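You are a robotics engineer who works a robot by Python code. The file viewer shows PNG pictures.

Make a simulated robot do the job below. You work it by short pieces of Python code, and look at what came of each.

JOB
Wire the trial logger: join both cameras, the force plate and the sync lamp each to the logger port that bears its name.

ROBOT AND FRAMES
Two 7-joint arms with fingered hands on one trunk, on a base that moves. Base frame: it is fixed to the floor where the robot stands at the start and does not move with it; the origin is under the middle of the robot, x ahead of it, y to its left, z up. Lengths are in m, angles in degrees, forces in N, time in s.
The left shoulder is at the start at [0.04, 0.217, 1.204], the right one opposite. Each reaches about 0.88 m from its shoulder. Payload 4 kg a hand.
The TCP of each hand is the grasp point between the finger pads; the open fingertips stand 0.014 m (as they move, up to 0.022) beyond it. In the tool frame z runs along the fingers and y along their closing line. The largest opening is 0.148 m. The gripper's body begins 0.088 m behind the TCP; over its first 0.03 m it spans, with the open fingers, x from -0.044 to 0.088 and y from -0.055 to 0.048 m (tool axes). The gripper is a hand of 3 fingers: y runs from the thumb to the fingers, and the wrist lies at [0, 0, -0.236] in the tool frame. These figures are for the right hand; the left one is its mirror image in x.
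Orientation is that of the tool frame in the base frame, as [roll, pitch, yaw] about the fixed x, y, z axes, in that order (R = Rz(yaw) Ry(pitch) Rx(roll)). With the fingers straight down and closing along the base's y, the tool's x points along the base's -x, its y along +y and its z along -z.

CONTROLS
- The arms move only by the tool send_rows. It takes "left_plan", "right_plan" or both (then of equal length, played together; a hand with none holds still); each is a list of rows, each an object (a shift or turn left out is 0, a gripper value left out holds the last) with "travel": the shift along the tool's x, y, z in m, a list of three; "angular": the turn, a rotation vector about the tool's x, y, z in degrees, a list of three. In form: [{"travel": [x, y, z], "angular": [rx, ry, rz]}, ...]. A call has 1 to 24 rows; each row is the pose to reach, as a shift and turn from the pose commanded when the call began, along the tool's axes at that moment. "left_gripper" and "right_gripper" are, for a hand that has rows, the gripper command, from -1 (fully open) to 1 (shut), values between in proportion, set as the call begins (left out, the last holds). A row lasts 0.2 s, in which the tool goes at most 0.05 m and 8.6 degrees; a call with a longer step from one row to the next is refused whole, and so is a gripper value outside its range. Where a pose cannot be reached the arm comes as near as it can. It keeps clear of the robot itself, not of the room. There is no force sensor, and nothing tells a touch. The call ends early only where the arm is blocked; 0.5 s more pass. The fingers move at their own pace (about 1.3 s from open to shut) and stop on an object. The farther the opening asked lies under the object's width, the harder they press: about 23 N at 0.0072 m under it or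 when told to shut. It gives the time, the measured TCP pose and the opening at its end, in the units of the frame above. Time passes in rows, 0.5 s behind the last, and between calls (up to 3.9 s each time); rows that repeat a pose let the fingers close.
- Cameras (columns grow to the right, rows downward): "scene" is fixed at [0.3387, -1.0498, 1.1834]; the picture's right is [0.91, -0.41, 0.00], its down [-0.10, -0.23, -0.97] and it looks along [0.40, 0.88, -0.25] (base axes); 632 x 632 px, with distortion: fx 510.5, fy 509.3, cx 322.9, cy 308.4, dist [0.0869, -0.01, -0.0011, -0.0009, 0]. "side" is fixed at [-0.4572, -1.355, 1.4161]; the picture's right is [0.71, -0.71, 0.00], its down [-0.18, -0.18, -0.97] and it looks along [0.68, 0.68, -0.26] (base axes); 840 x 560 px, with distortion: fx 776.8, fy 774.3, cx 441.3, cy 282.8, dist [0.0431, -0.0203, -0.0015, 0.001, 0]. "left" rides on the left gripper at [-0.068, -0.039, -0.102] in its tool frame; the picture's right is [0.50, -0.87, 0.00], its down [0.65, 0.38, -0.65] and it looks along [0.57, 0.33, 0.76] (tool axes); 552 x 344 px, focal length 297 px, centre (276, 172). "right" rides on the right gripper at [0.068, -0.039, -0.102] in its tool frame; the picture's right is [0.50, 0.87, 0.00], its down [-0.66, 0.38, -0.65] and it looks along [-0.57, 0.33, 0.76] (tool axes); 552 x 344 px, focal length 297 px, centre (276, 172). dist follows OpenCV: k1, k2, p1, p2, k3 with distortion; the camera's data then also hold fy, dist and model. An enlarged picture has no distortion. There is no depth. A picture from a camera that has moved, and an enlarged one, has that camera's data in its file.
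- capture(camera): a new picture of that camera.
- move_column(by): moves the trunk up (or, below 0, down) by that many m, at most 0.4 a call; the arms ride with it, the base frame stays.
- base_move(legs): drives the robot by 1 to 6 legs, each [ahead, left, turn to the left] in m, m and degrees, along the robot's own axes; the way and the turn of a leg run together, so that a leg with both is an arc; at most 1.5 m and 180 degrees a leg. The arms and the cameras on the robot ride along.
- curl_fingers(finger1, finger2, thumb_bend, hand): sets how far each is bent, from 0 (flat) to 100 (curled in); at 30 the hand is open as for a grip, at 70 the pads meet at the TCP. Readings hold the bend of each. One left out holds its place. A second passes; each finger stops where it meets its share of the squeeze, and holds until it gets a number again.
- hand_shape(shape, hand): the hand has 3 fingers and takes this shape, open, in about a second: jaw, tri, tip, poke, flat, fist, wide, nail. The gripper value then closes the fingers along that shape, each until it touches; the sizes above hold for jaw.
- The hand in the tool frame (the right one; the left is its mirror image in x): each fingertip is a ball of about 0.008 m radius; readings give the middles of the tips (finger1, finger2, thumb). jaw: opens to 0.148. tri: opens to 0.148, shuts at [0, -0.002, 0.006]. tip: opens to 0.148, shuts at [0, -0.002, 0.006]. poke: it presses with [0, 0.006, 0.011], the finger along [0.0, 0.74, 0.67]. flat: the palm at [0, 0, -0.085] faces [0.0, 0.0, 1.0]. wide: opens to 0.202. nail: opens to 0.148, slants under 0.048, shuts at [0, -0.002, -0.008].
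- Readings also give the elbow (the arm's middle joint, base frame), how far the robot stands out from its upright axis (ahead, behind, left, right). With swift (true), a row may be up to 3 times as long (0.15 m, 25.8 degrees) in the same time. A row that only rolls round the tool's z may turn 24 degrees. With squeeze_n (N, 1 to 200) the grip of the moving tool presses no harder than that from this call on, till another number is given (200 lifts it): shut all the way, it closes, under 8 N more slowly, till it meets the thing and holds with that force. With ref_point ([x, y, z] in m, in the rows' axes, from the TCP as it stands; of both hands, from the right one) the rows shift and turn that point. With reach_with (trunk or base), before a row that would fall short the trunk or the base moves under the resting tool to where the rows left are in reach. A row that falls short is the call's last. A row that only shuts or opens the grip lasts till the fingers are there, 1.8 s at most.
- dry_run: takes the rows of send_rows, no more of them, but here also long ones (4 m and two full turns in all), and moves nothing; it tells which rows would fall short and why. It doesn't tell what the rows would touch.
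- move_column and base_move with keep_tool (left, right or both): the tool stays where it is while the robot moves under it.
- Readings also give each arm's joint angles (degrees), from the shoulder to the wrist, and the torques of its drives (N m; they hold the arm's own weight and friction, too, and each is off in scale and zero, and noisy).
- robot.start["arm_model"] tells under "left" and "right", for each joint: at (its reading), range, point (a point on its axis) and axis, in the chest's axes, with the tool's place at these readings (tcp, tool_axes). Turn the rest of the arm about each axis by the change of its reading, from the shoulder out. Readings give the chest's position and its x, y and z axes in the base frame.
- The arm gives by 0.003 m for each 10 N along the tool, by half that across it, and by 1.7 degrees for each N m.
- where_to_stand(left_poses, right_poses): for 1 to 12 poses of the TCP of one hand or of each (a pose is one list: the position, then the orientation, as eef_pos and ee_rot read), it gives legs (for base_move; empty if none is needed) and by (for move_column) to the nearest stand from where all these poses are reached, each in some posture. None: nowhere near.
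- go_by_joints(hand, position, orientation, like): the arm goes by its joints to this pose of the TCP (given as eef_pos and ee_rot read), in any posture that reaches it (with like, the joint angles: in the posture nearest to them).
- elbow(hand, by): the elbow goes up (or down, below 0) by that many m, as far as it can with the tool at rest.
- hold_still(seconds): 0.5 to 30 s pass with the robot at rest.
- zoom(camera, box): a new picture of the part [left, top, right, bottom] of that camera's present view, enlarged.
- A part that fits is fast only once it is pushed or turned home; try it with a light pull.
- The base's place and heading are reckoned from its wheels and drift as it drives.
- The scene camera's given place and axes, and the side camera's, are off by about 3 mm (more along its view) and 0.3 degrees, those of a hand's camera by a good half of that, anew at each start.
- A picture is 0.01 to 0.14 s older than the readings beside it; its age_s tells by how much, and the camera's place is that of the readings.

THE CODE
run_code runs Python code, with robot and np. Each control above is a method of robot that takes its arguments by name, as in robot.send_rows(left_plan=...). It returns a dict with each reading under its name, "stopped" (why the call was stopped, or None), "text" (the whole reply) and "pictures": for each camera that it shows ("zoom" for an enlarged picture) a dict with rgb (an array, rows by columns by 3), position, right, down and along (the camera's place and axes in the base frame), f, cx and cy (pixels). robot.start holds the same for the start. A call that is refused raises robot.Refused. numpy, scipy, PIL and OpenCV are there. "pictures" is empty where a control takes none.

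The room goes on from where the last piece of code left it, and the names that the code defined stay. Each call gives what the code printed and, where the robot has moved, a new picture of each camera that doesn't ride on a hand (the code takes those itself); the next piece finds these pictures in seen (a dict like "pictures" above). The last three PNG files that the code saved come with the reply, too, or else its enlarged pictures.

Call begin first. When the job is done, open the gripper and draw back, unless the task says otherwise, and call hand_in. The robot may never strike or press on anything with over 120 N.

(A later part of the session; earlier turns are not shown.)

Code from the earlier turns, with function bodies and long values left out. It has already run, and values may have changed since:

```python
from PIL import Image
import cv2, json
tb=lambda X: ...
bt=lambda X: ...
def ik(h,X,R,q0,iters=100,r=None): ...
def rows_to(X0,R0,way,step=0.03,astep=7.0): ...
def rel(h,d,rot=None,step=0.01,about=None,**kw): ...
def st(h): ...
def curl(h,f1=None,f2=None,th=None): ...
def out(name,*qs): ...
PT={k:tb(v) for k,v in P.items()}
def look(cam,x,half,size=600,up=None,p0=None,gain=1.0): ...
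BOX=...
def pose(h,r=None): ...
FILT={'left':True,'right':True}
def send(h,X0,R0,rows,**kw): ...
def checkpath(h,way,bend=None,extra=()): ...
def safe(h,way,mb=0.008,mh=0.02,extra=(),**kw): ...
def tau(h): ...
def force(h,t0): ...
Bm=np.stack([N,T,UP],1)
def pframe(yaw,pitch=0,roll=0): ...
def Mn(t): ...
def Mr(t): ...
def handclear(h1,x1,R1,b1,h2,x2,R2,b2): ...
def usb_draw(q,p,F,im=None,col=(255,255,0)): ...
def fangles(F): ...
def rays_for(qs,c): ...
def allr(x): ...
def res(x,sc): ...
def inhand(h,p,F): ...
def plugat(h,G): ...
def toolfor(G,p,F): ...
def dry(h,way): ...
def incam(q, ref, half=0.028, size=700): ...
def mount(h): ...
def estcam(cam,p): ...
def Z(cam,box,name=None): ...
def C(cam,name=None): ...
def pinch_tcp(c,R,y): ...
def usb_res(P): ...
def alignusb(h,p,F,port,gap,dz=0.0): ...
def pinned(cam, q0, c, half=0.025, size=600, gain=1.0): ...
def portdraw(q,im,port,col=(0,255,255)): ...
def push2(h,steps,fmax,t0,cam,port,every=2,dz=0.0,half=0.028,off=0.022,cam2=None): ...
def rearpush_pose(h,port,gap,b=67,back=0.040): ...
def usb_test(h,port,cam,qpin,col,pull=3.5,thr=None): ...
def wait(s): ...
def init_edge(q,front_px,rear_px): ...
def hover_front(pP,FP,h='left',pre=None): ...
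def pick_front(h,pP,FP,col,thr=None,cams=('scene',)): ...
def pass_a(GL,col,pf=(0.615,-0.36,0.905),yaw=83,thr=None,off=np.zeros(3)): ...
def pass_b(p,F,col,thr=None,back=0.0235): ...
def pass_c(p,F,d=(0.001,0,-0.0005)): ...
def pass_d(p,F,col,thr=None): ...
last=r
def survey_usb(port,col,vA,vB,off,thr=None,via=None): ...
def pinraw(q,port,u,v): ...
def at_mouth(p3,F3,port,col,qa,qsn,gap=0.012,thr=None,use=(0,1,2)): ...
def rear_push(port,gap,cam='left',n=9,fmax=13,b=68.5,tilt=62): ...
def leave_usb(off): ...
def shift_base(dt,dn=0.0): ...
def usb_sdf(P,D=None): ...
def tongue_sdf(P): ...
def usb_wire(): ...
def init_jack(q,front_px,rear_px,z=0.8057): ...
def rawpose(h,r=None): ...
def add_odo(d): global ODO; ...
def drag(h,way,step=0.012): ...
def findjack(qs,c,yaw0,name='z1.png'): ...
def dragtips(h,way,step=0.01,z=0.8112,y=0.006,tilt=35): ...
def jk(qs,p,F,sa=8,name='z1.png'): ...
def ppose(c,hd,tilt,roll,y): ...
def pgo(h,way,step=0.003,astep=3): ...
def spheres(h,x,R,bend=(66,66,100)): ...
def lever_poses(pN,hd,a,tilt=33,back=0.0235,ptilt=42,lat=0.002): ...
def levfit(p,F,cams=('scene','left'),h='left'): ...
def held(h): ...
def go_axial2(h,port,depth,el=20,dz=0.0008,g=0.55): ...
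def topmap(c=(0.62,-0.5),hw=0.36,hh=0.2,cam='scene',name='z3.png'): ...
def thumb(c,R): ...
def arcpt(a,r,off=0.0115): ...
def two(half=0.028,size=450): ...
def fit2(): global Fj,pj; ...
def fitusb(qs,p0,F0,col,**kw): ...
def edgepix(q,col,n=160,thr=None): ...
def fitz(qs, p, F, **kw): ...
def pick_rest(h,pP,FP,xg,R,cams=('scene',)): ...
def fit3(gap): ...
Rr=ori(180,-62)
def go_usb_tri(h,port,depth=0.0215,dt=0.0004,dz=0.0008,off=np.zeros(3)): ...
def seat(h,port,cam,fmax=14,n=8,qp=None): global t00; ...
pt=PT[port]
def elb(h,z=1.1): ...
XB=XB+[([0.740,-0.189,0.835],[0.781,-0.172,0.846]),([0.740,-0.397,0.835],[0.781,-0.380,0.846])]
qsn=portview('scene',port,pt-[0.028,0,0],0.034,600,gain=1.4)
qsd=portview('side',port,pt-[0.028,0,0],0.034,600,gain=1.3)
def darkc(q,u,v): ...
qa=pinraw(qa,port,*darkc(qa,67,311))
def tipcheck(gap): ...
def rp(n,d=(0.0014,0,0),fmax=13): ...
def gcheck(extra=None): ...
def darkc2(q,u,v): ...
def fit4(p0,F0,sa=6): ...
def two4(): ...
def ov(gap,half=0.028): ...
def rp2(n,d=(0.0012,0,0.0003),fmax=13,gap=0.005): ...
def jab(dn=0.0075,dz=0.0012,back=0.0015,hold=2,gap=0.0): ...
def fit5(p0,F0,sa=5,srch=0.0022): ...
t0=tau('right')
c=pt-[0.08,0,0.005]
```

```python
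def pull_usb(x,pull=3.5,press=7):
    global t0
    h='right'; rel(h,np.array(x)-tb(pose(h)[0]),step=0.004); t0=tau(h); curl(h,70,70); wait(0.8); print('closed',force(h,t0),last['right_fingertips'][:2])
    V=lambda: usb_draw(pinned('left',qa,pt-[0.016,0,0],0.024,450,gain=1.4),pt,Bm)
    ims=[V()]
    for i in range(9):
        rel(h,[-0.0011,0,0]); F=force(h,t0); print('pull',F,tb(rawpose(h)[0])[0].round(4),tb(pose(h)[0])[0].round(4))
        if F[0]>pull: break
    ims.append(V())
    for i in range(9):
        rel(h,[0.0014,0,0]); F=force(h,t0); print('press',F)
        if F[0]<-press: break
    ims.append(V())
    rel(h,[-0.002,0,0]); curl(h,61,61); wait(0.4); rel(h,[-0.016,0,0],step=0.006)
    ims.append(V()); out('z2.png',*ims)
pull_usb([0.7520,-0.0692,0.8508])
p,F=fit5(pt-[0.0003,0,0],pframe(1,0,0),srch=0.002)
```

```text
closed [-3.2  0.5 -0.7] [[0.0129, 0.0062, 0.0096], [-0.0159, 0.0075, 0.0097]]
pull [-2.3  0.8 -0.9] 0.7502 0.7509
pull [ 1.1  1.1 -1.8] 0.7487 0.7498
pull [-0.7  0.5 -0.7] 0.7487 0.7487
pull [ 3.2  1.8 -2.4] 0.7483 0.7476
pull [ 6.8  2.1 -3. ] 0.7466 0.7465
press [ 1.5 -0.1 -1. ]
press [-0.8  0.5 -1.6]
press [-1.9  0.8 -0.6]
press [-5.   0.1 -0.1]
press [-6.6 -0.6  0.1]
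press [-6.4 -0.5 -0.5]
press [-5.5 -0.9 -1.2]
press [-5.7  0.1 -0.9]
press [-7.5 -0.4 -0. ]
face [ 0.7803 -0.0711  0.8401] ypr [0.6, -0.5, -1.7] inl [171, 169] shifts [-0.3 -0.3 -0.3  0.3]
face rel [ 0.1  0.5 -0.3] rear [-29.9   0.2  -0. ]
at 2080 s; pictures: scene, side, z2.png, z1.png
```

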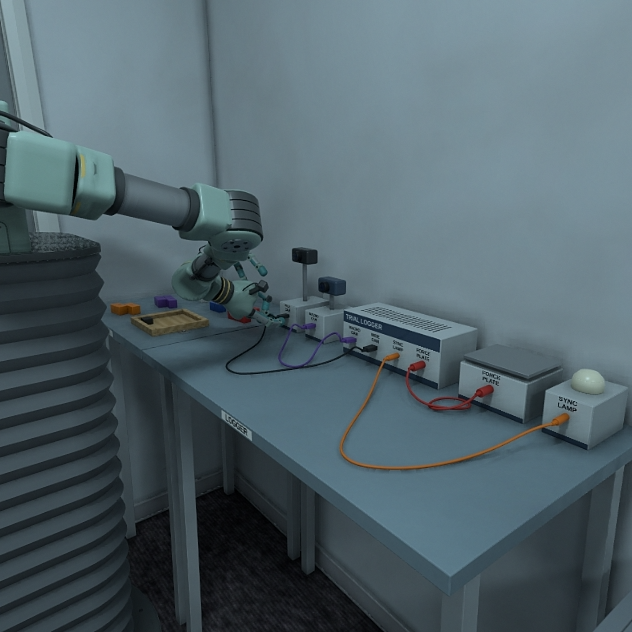

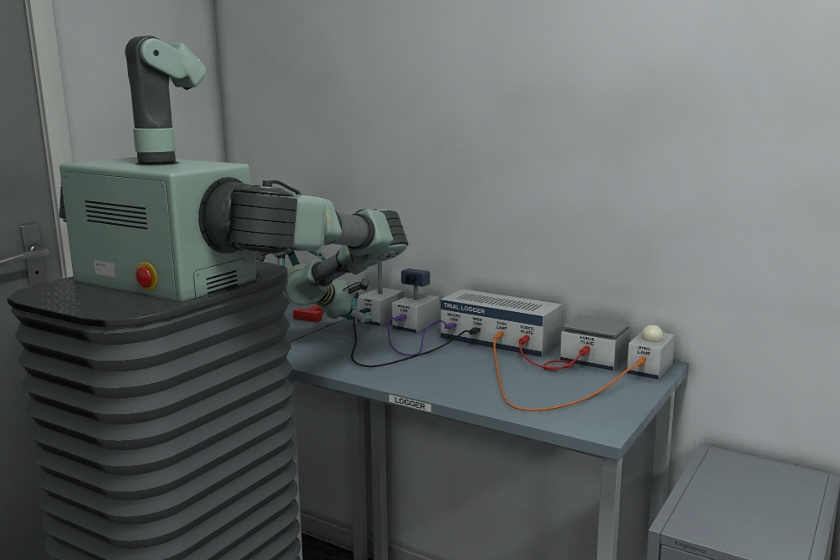

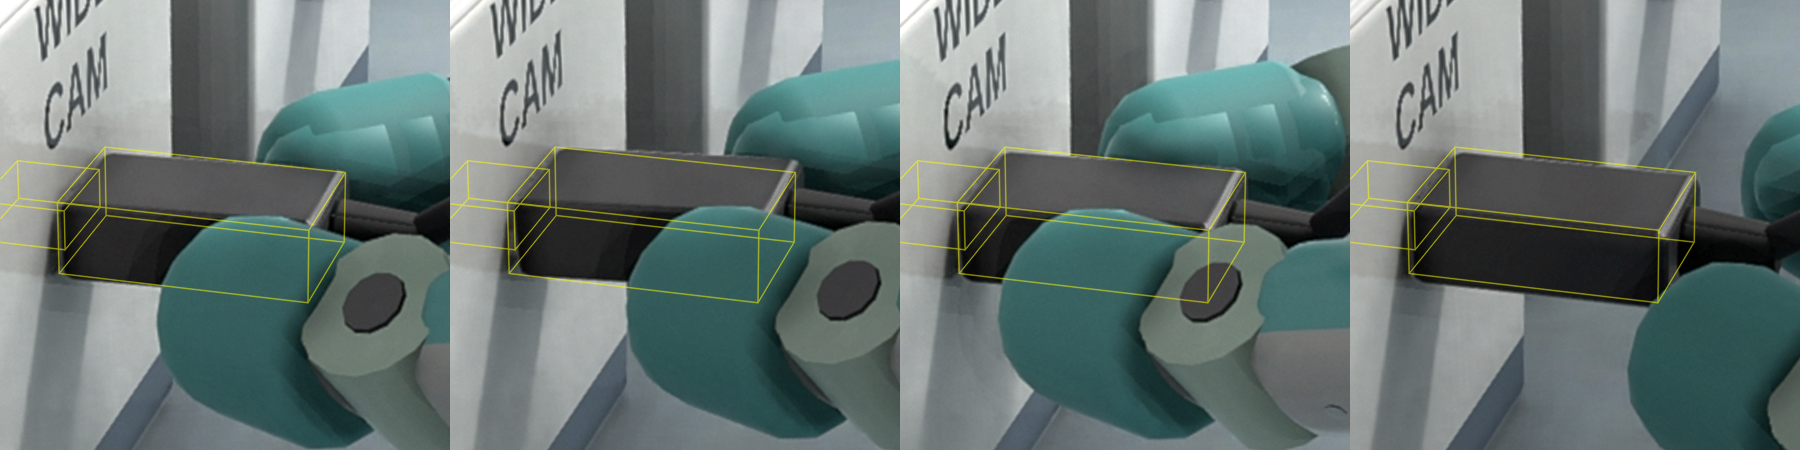

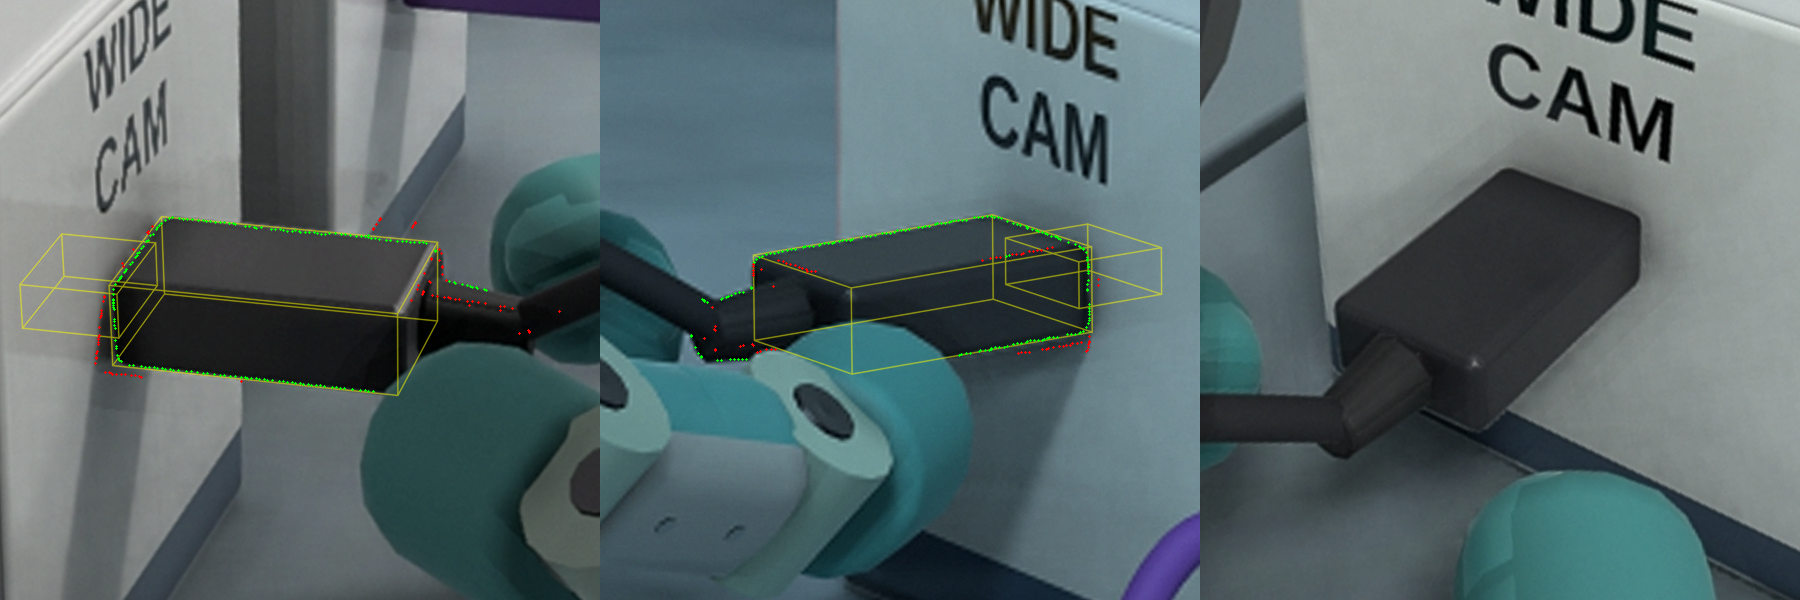

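```python
c=pt-[0.08,0,0.005]
out('z1.png',look('left',c,0.08,600,gain=1.4),look('scene',c,0.08,600,gain=1.6),look('side',c,0.08,600,gain=1.6))
out('z2.png',cv2.resize(C('right')['rgb'],None,fx=2,fy=2))
```

```text
at 2080 s; pictures: z1.png, z2.png
```

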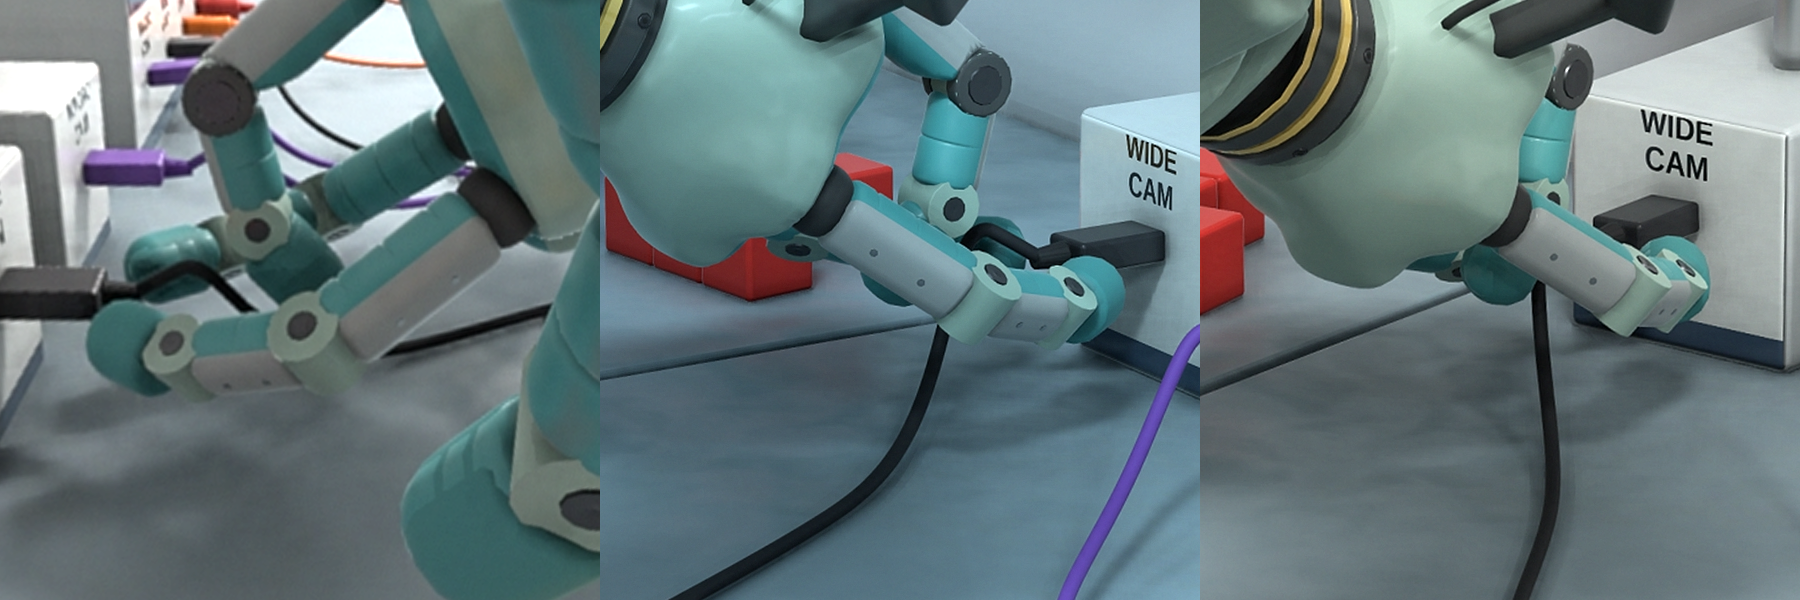

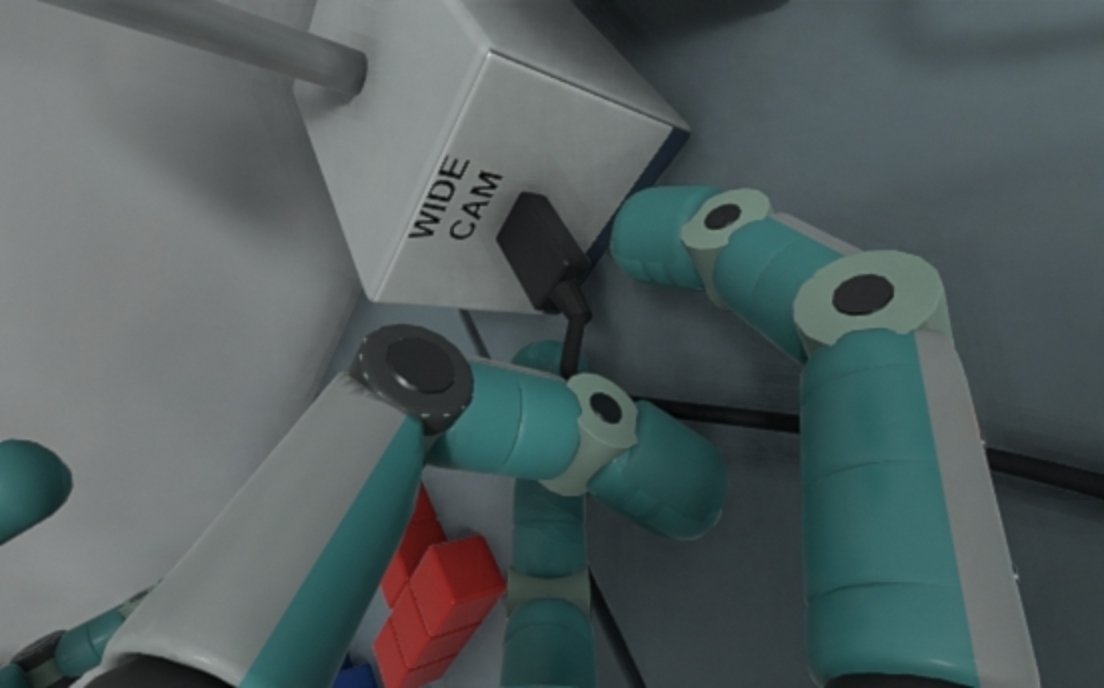

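```python
curl('right',55,55); FILT['right']=True
rel('right',[-0.01,0,0.03],step=0.01); rel('right',[-0.03,0,0.07],step=0.02)
p,F=fit5(pt-[0.0003,0,0],pframe(1,0,0),srch=0.002)
st('right'); st('left'); print(XB)
```

```text
face [ 0.7802 -0.071   0.8401] ypr [0.9, -0.1, -1.3] inl [176, 181] shifts [-0.2 -0.3 -0.3  0.3]
face rel [-0.1  0.6 -0.2] rear [-30.1   0.1  -0.1]
right tb [ 0.7016 -0.07    0.9514] yaw -179.9 tilt -61.9 roll 0.1 q [88, 4, -112, 104, 58, -110, -30] bend [55.0, 55.0, 99.0] tips [[0.0312, 0.018, 0.0066], [-0.0311, 0.0186, 0.006], [0.0001, 0.028, -0.0379]]
left tb [0.7348 0.0891 0.9038] yaw -130.9 tilt 13.6 roll 23.7 q [79, 39, -83, 72, -102, 76, 58] bend [40.0, 30.0, 38.0] tips [[-0.0555, 0.0317, 0.0067], [0.0707, 0.0409, 0.0059], [0.0006, -0.0643, 0.0062]]
[([0.733, -0.524, 0.832], [0.781, -0.508, 0.848]), ([0.74, -0.333, 0.835], [0.781, -0.315, 0.845]), ([0.74, -0.458, 0.834], [0.781, -0.446, 0.846]), ([0.74, -0.189, 0.835], [0.781, -0.172, 0.846]), ([0.74, -0.397, 0.835], [0.781, -0.38, 0.846])]
at 2084 s; pictures: scene, side, z1.png
```

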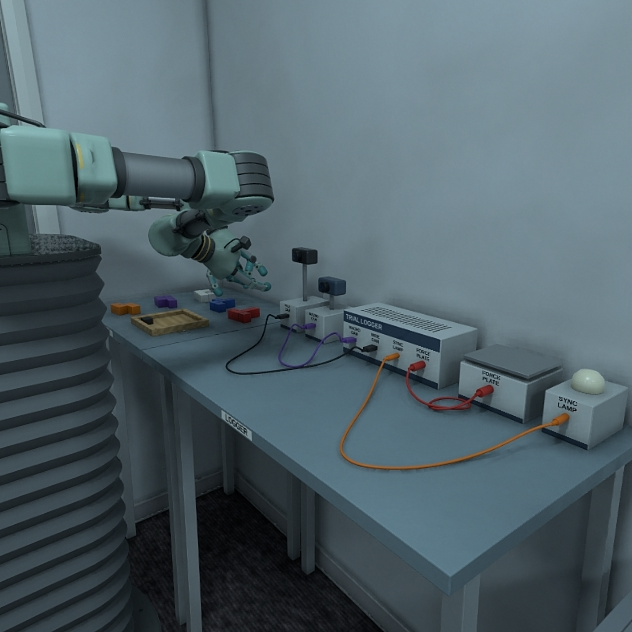

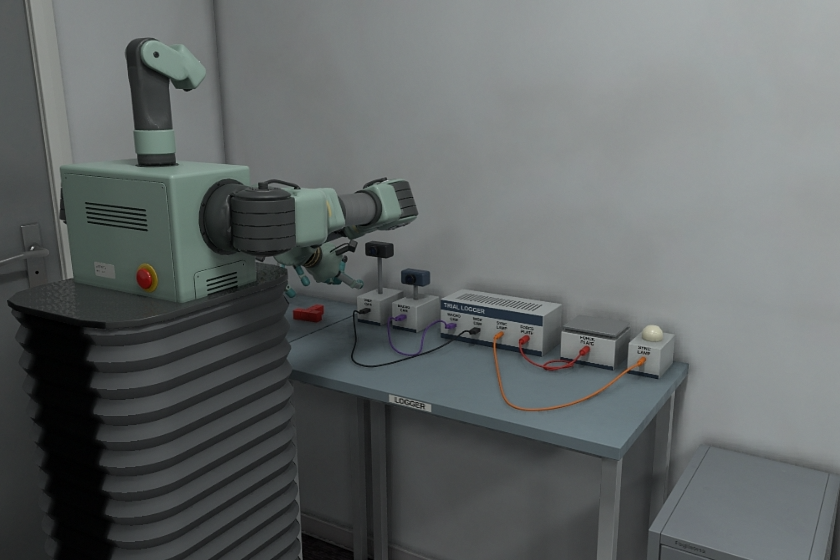

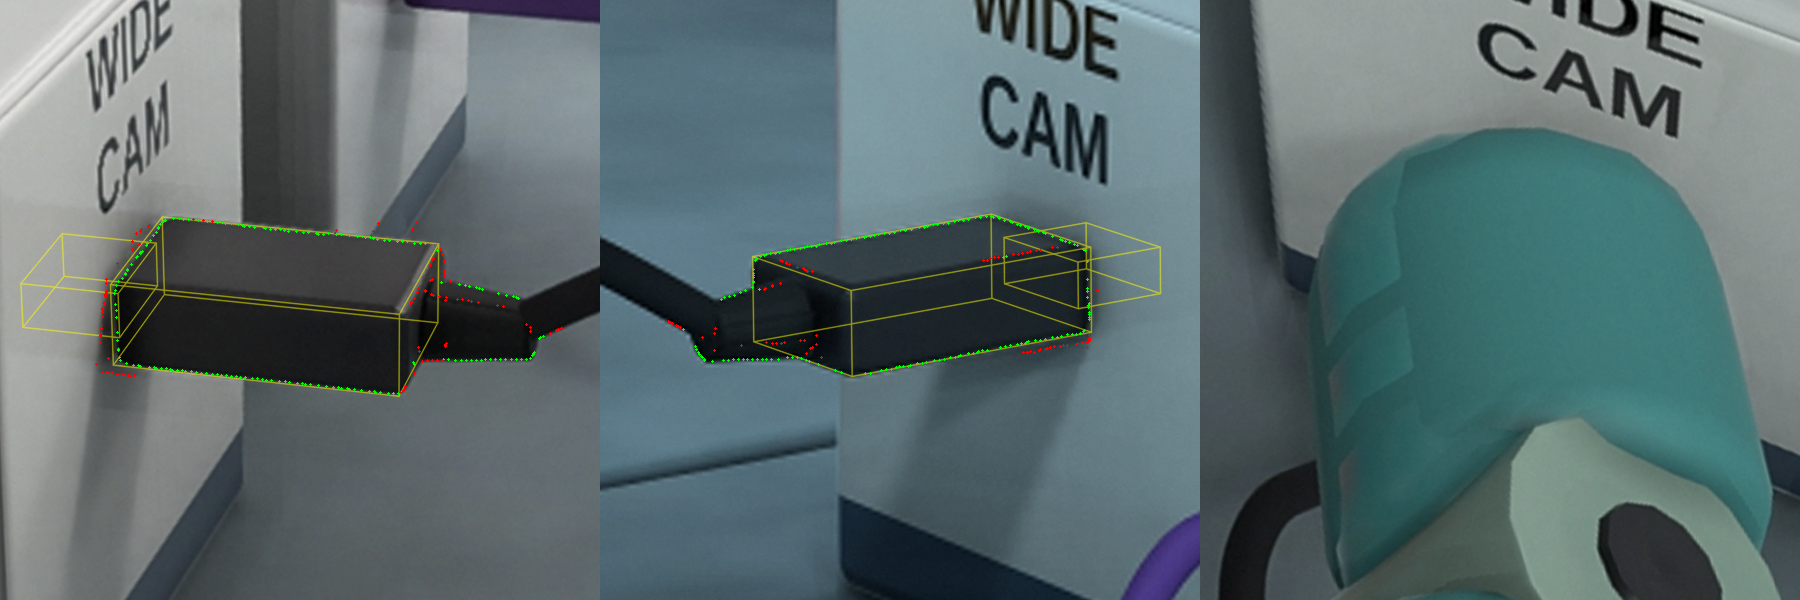

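```python
XB.append(([0.74,-0.080,0.835],[0.781,-0.063,0.846]))
rows=[]
for k in('macro_dev','L_macro','L_wide'):
    c=PT[k]-[0.022,0,0]
    rows.append(np.vstack([look(cm,c,0.035,400,gain=1.5)['rgb'] for cm in('left','scene','side')]))
out('z1.png',*rows)
```

```text
at 2084 s; pictures: z1.png
```

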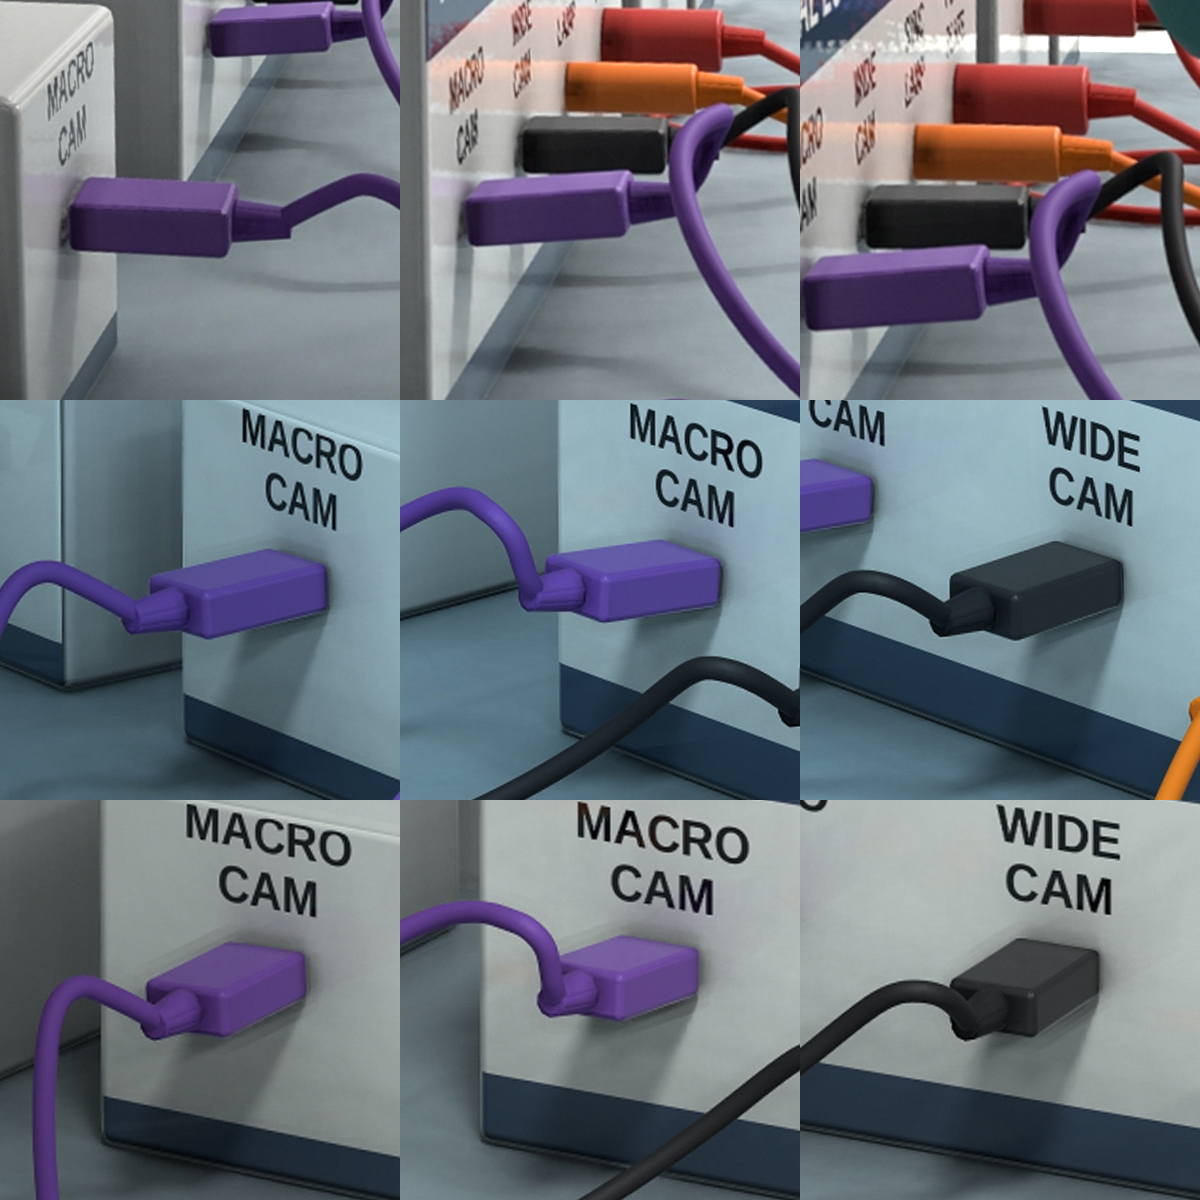

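```python
out('z1.png',*[look('left',PT[k]-[0.004,0,0],0.011,450,gain=1.5) for k in('wide_dev','macro_dev','L_macro','L_wide')])
out('z2.png',*[look('scene',PT[k]-[0.004,0,0],0.014,450,gain=1.5) for k in('wide_dev','macro_dev','L_macro','L_wide')])
```

```text
at 2084 s; pictures: z1.png, z2.png
```

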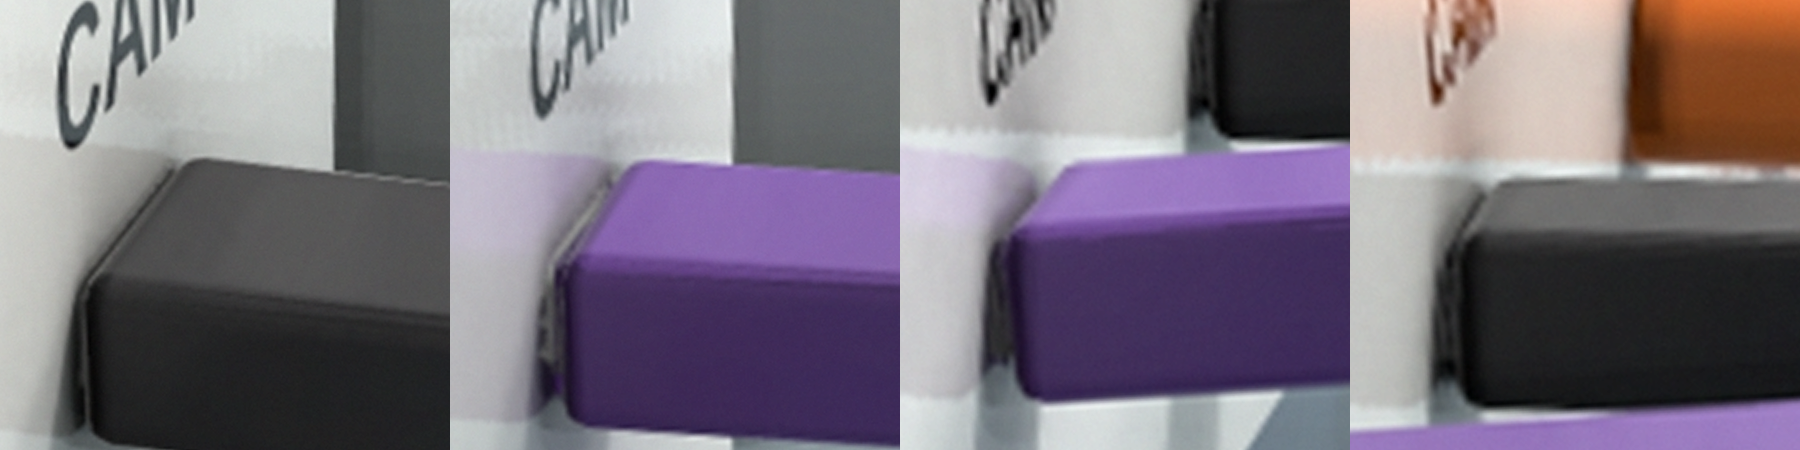

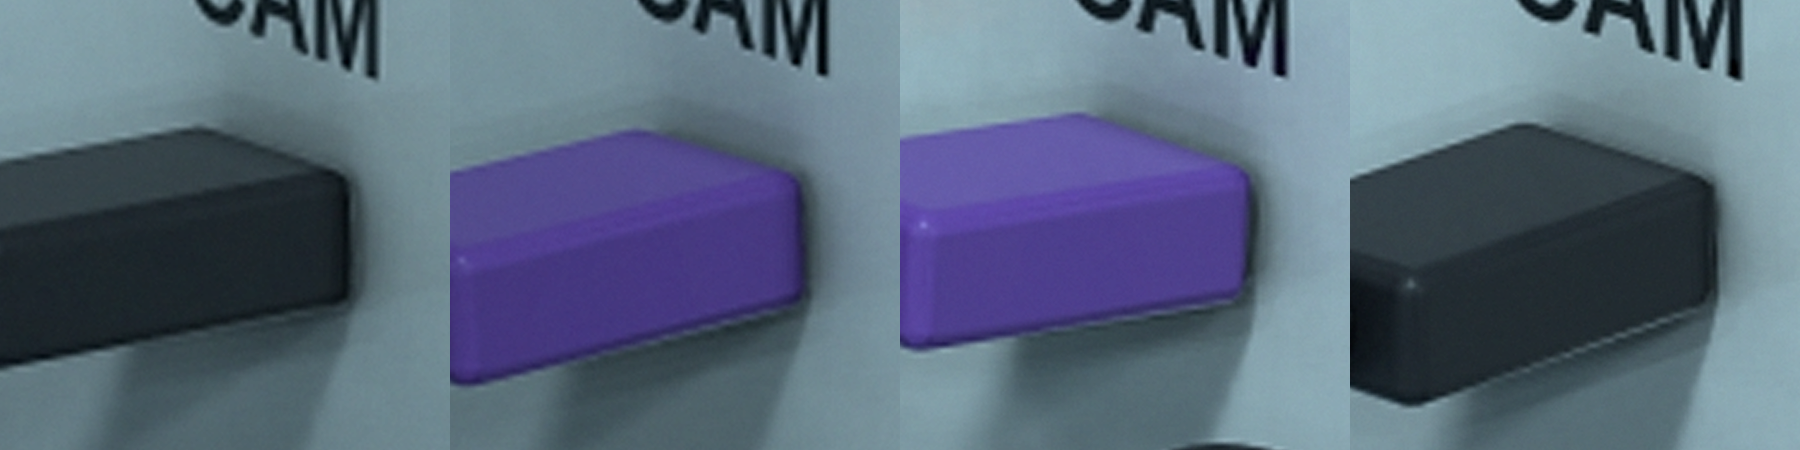

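```python
ims=[]
for k,cl,F0 in(('macro_dev','purple',Bm),('L_macro','purple',pframe(0,-5,0)),('L_wide','black',pframe(0,-2,0))):
    c=PT[k]-[0.016,0,0]; qq=[pinned('left',qa,c,0.028,gain=1.3),pinned('scene',qsn,c,0.028,gain=1.4),pinned('side',qsd,c,0.028,gain=1.4)]
    p,F=fitusb(qq,PT[k]-[0.0005,0,0],F0,cl,shift=0.0003,srch=0.003,wts=[1,1,1]); print(k,'face rel',((p-PT[k])*1000).round(1))
    ims.append(cv2.resize(np.array(Image.open('z1.png'))[:,:,:3],None,fx=0.7,fy=0.7))
Image.fromarray(np.vstack(ims)).save('z1.png'); print(BOX)
```

```text
face [ 0.7802 -0.1811  0.8403] ypr [1.2, 0.7, -2.7] inl [165, 203, 101] shifts [-0.1 -0.2  0.1 -0.  -0.3  0.1]
macro_dev face rel [-0.5 -0.4  0.2]
face [ 0.7802 -0.3244  0.8408] ypr [-1.2, -5.3, -0.8] inl [81, 176, 76] shifts [ 0.2 -0.2  0.3  0.1 -0.4  0. ]
L_macro face rel [-0.5 -0.2  0.6]
face [ 0.7808 -0.3886  0.8402] ypr [2.0, -0.2, 0.8] inl [151, 179, 177] shifts [-0.1 -0.1  0.2  0.1 -0.2  0. ]
L_wide face rel [ 0.1 -0.4 -0. ]
{'logger': ([0.7806, -0.557, 0.8], [0.895, -0.283, 0.902]), 'macro': ([0.7806, -0.222, 0.8], [0.88, -0.139, 0.872]), 'macrocam': ([0.795, -0.215, 0.87], [0.86, -0.146, 0.95]), 'wide': ([0.7806, -0.113, 0.8], [0.88, -0.03, 0.872]), 'widecam': ([0.795, -0.106, 0.87], [0.86, -0.037, 1.0]), 'force': ([0.7806, -0.722, 0.8], [0.89, -0.598, 0.888]), 'sync': ([0.7806, -0.823, 0.8], [0.88, -0.747, 0.9]), 'wall': ([0.91, -2, 0], [1.2, 2, 2]), 'table': ([0.435, -0.84, 0.76], [0.91, 0.6, 0.8002]), 'tray': ([0.47, 0.066, 0.8], [0.7, 0.35, 0.825]), 'pieces': ([0.66, 0.04, 0.8], [0.91, 0.6, 0.838])}
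at 2084 s; pictures: z1.png
```

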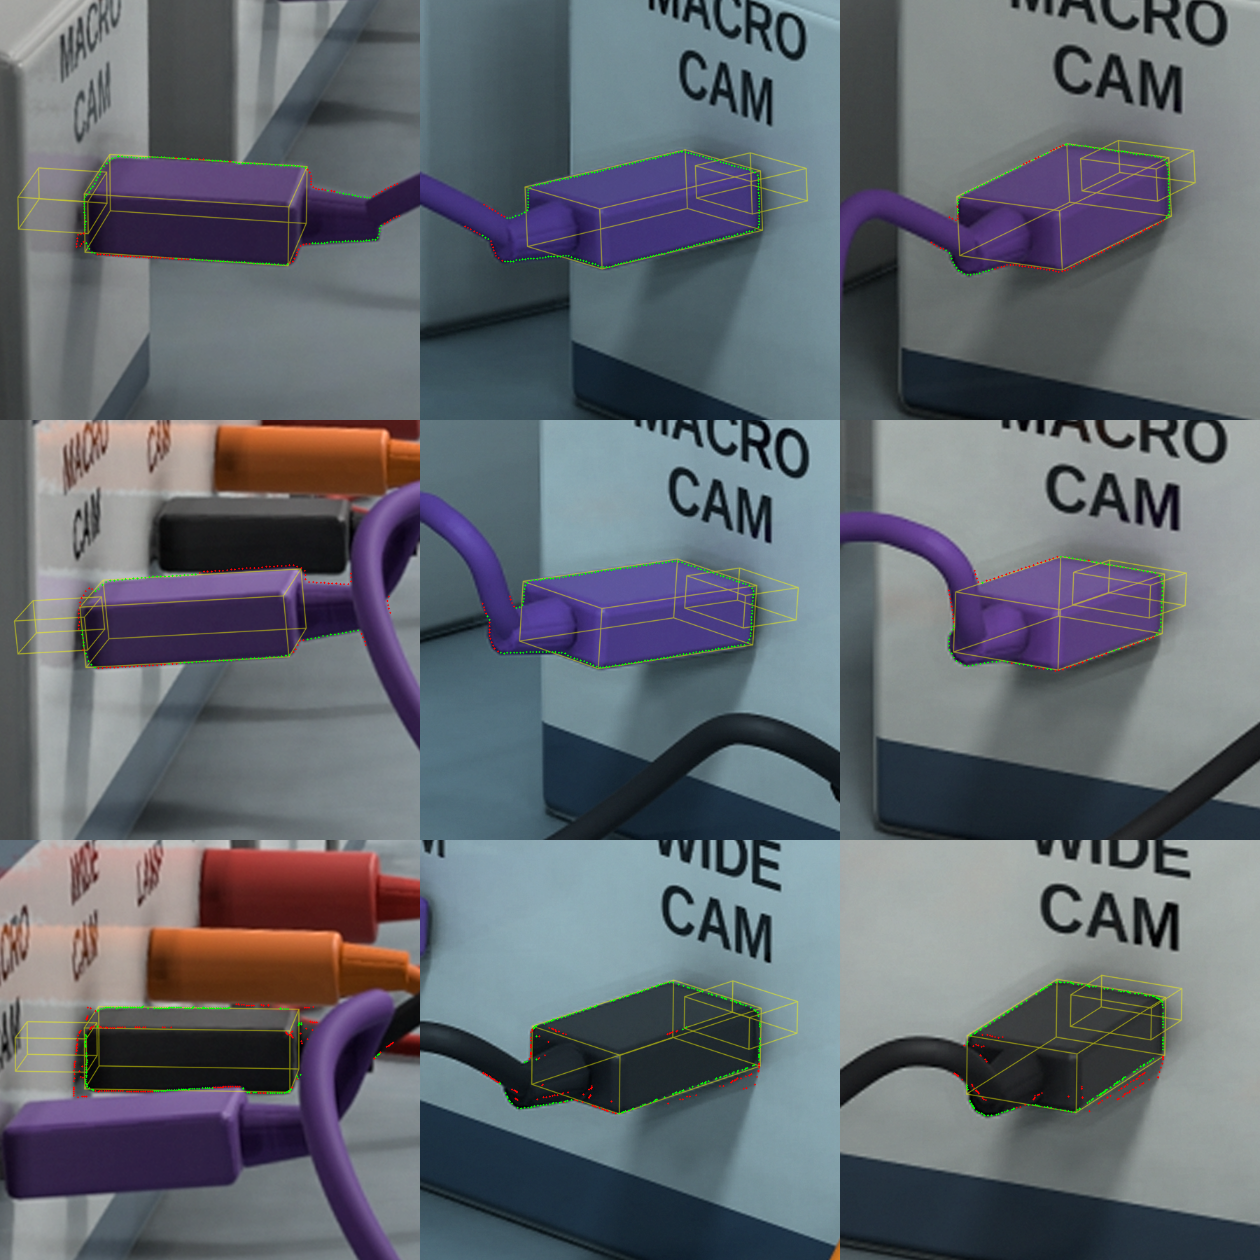

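```python
port='macro_dev'; pt=PT[port]; col='purple'; print(pt)
xs=pt+[-0.046,0.0028,0.0108]
way=[(xs+[-0.03,0,0.09],Rr),(xs+[-0.012,0,0.03],Rr)]
print(checkpath('right',way+[(xs,Rr)],extra=XB))
print(ik('right',bt(xs),Rr,last['right_joint angles']))
safe('right',way,extra=XB); st('right'); print(last['right_elbow'])
c=pt-[0.05,0,-0.01]
out('z1.png',look('left',c,0.07,600,gain=1.4),look('scene',c,0.07,600,gain=1.6),look('right',pt-[0.02,0,0],0.05,600,gain=1.4))
```

```text
[ 0.7807 -0.1807  0.8402]
(np.float64(0.0128), np.float64(0.0785))
(array([  81.4777,   17.3014, -123.37  ,   98.945 ,   33.9666,  -89.1279,
        -33.41  ]), True)
right tb [ 0.7222 -0.1779  0.8804] yaw -180.0 tilt -62.0 roll 0.0 q [83, 18, -120, 106, 39, -97, -33] bend [55.0, 55.0, 100.0] tips [[0.0312, 0.018, 0.0066], [-0.0311, 0.0186, 0.006], [0.0001, 0.028, -0.0379]]
[0.5815, -0.2794, 1.138]
at 2087 s; pictures: scene, side, z1.png
```

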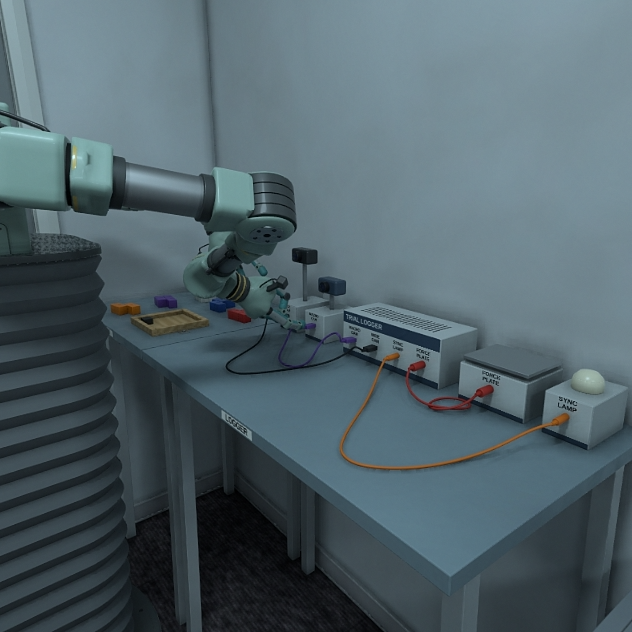

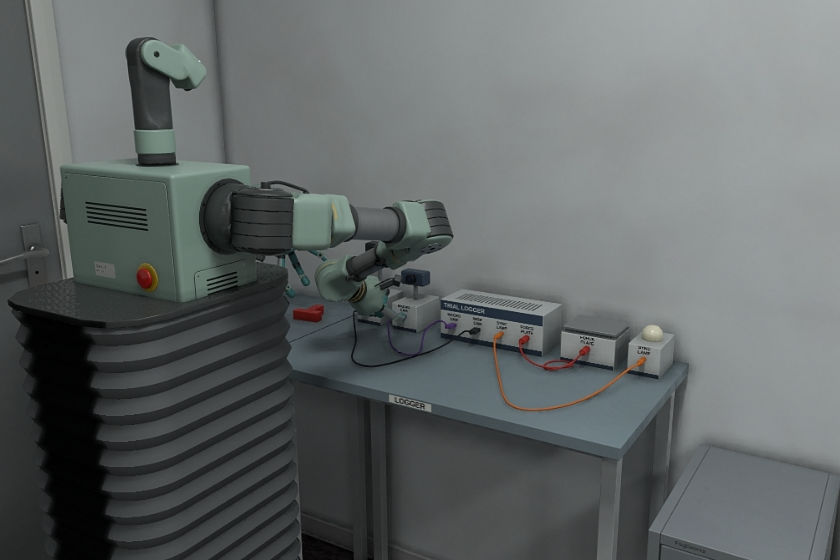

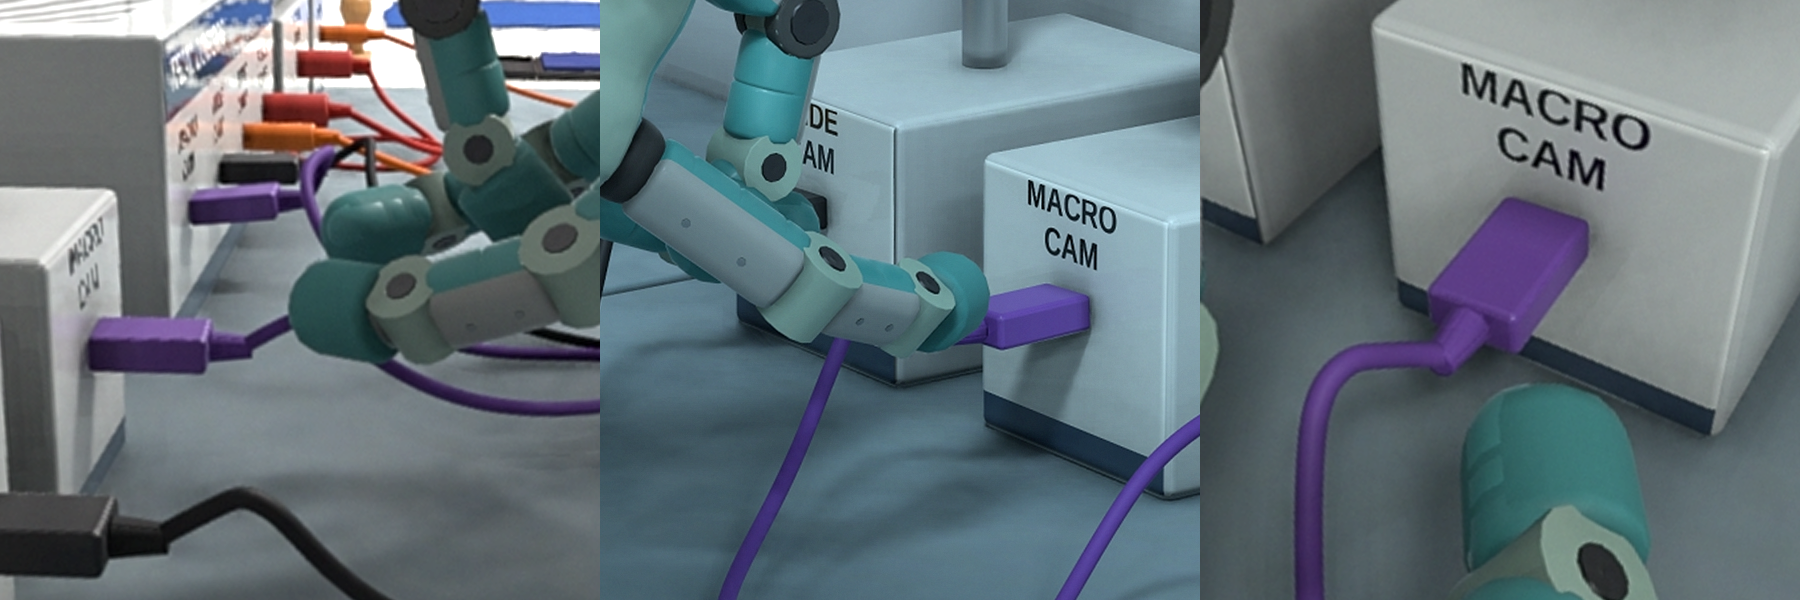

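```python
X0,R0=pose('right'); send('right',X0,R0,rows_to(X0,R0,[(bt(xs+[-0.008,0,0.008]),Rr),(bt(xs),Rr)],0.006,3)); curl('right',61,61); FILT['right']=False; wait(0.5)
p,F=fit4(pt-[0.0005,0,0],Bm,sa=4); print(tb(rawpose('right')[0]).round(4),tb(pose('right')[0]).round(4))
```

```text
face [ 0.7796 -0.1816  0.841 ] ypr [1.6, 0.2, -3.2] inl [193, 192, 87] shifts [ 0.2  0.2 -0.1 -0.4  1.6  1.2]
face rel [-1.1 -1.   0.8] tips [[-45.6, -17.3, -6.7], [-44.6, 24.4, -4.1]]
[ 0.7348 -0.178   0.8505] [ 0.7346 -0.1781  0.8508]
at 2090 s; pictures: scene, side, z1.png
```

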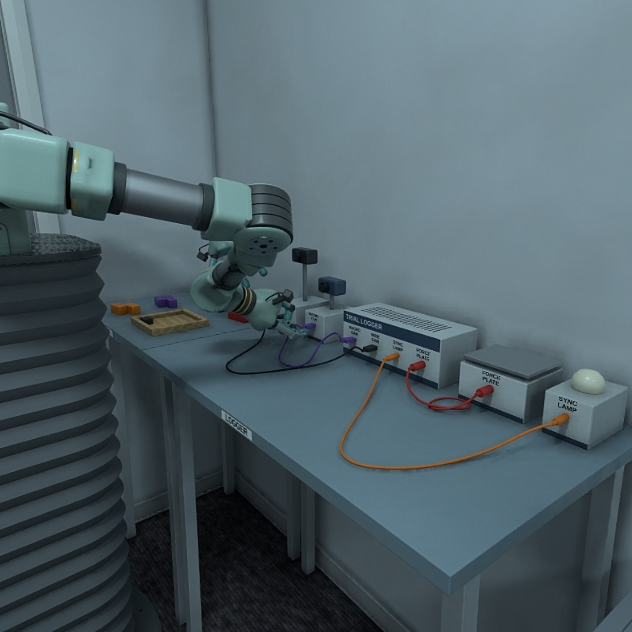

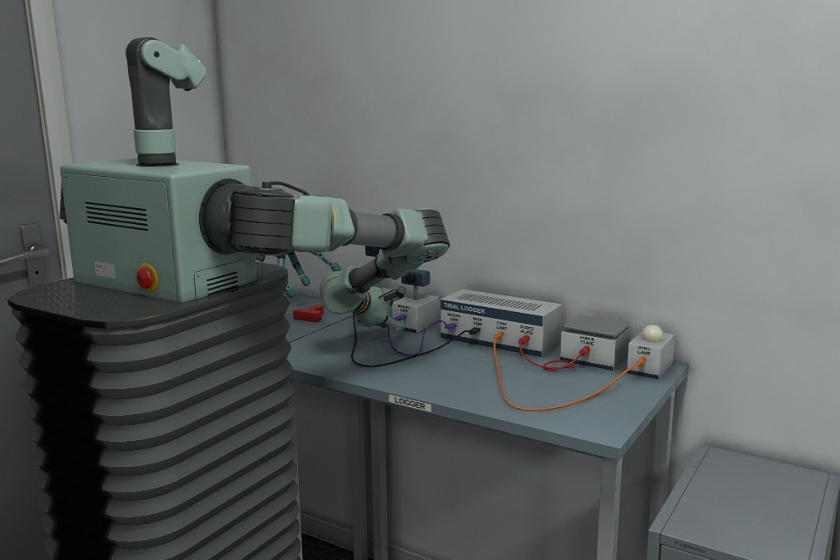

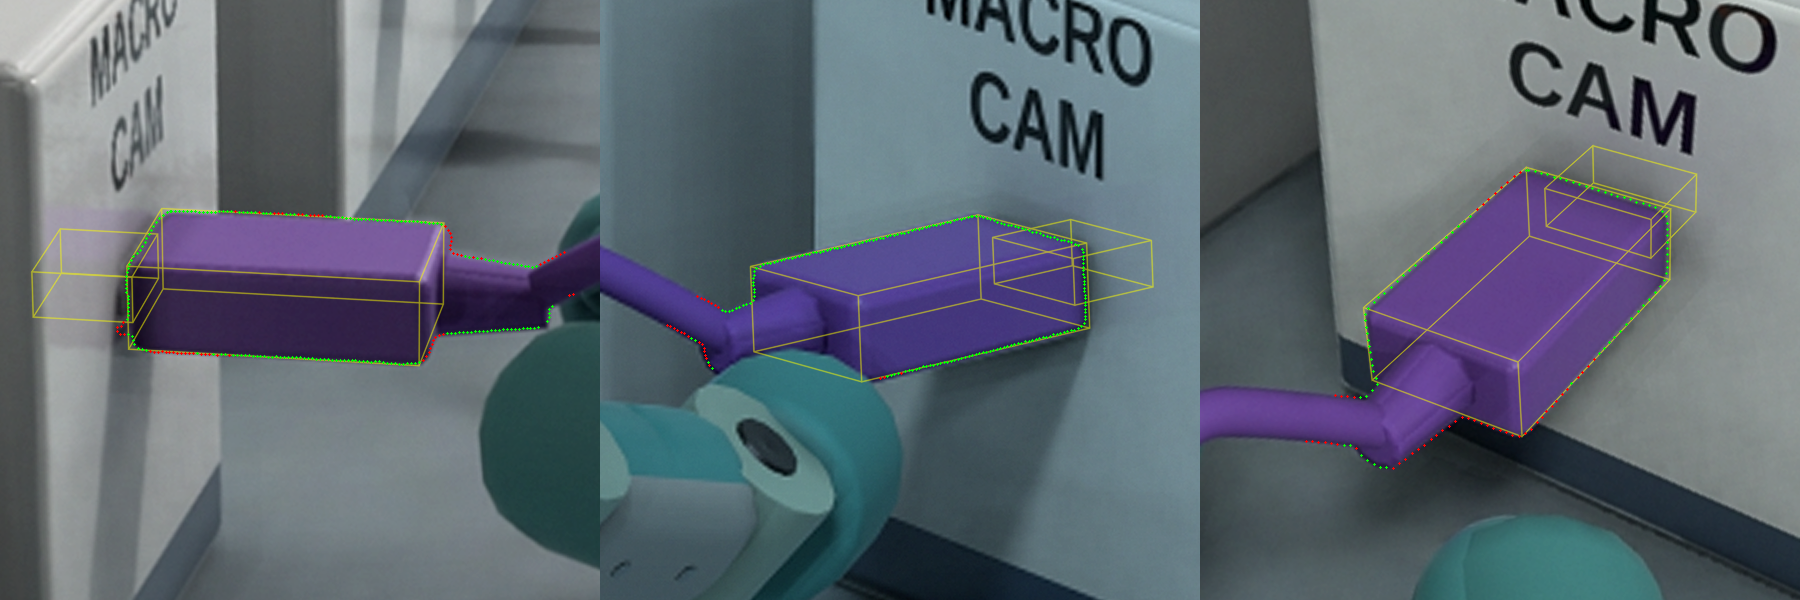

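```python
x=np.array([0.7455,-0.1790,0.8502]); rel('right',x-tb(pose('right')[0]),step=0.003); t0=tau('right')
curl('right',70,70); wait(0.8); print(force('right',t0),last['right_fingertips'][:2],last['right_bend'],tb(rawpose('right')[0]).round(4)); ov(0.0)
```

```text
[-4.4  0.7 -2. ] [[0.0101, 0.0055, 0.0083], [-0.0087, 0.0041, 0.0087]] [67.0, 68.0, 100.0] [ 0.7415 -0.1779  0.8493]
at 2093 s; pictures: scene, side, z1.png
```

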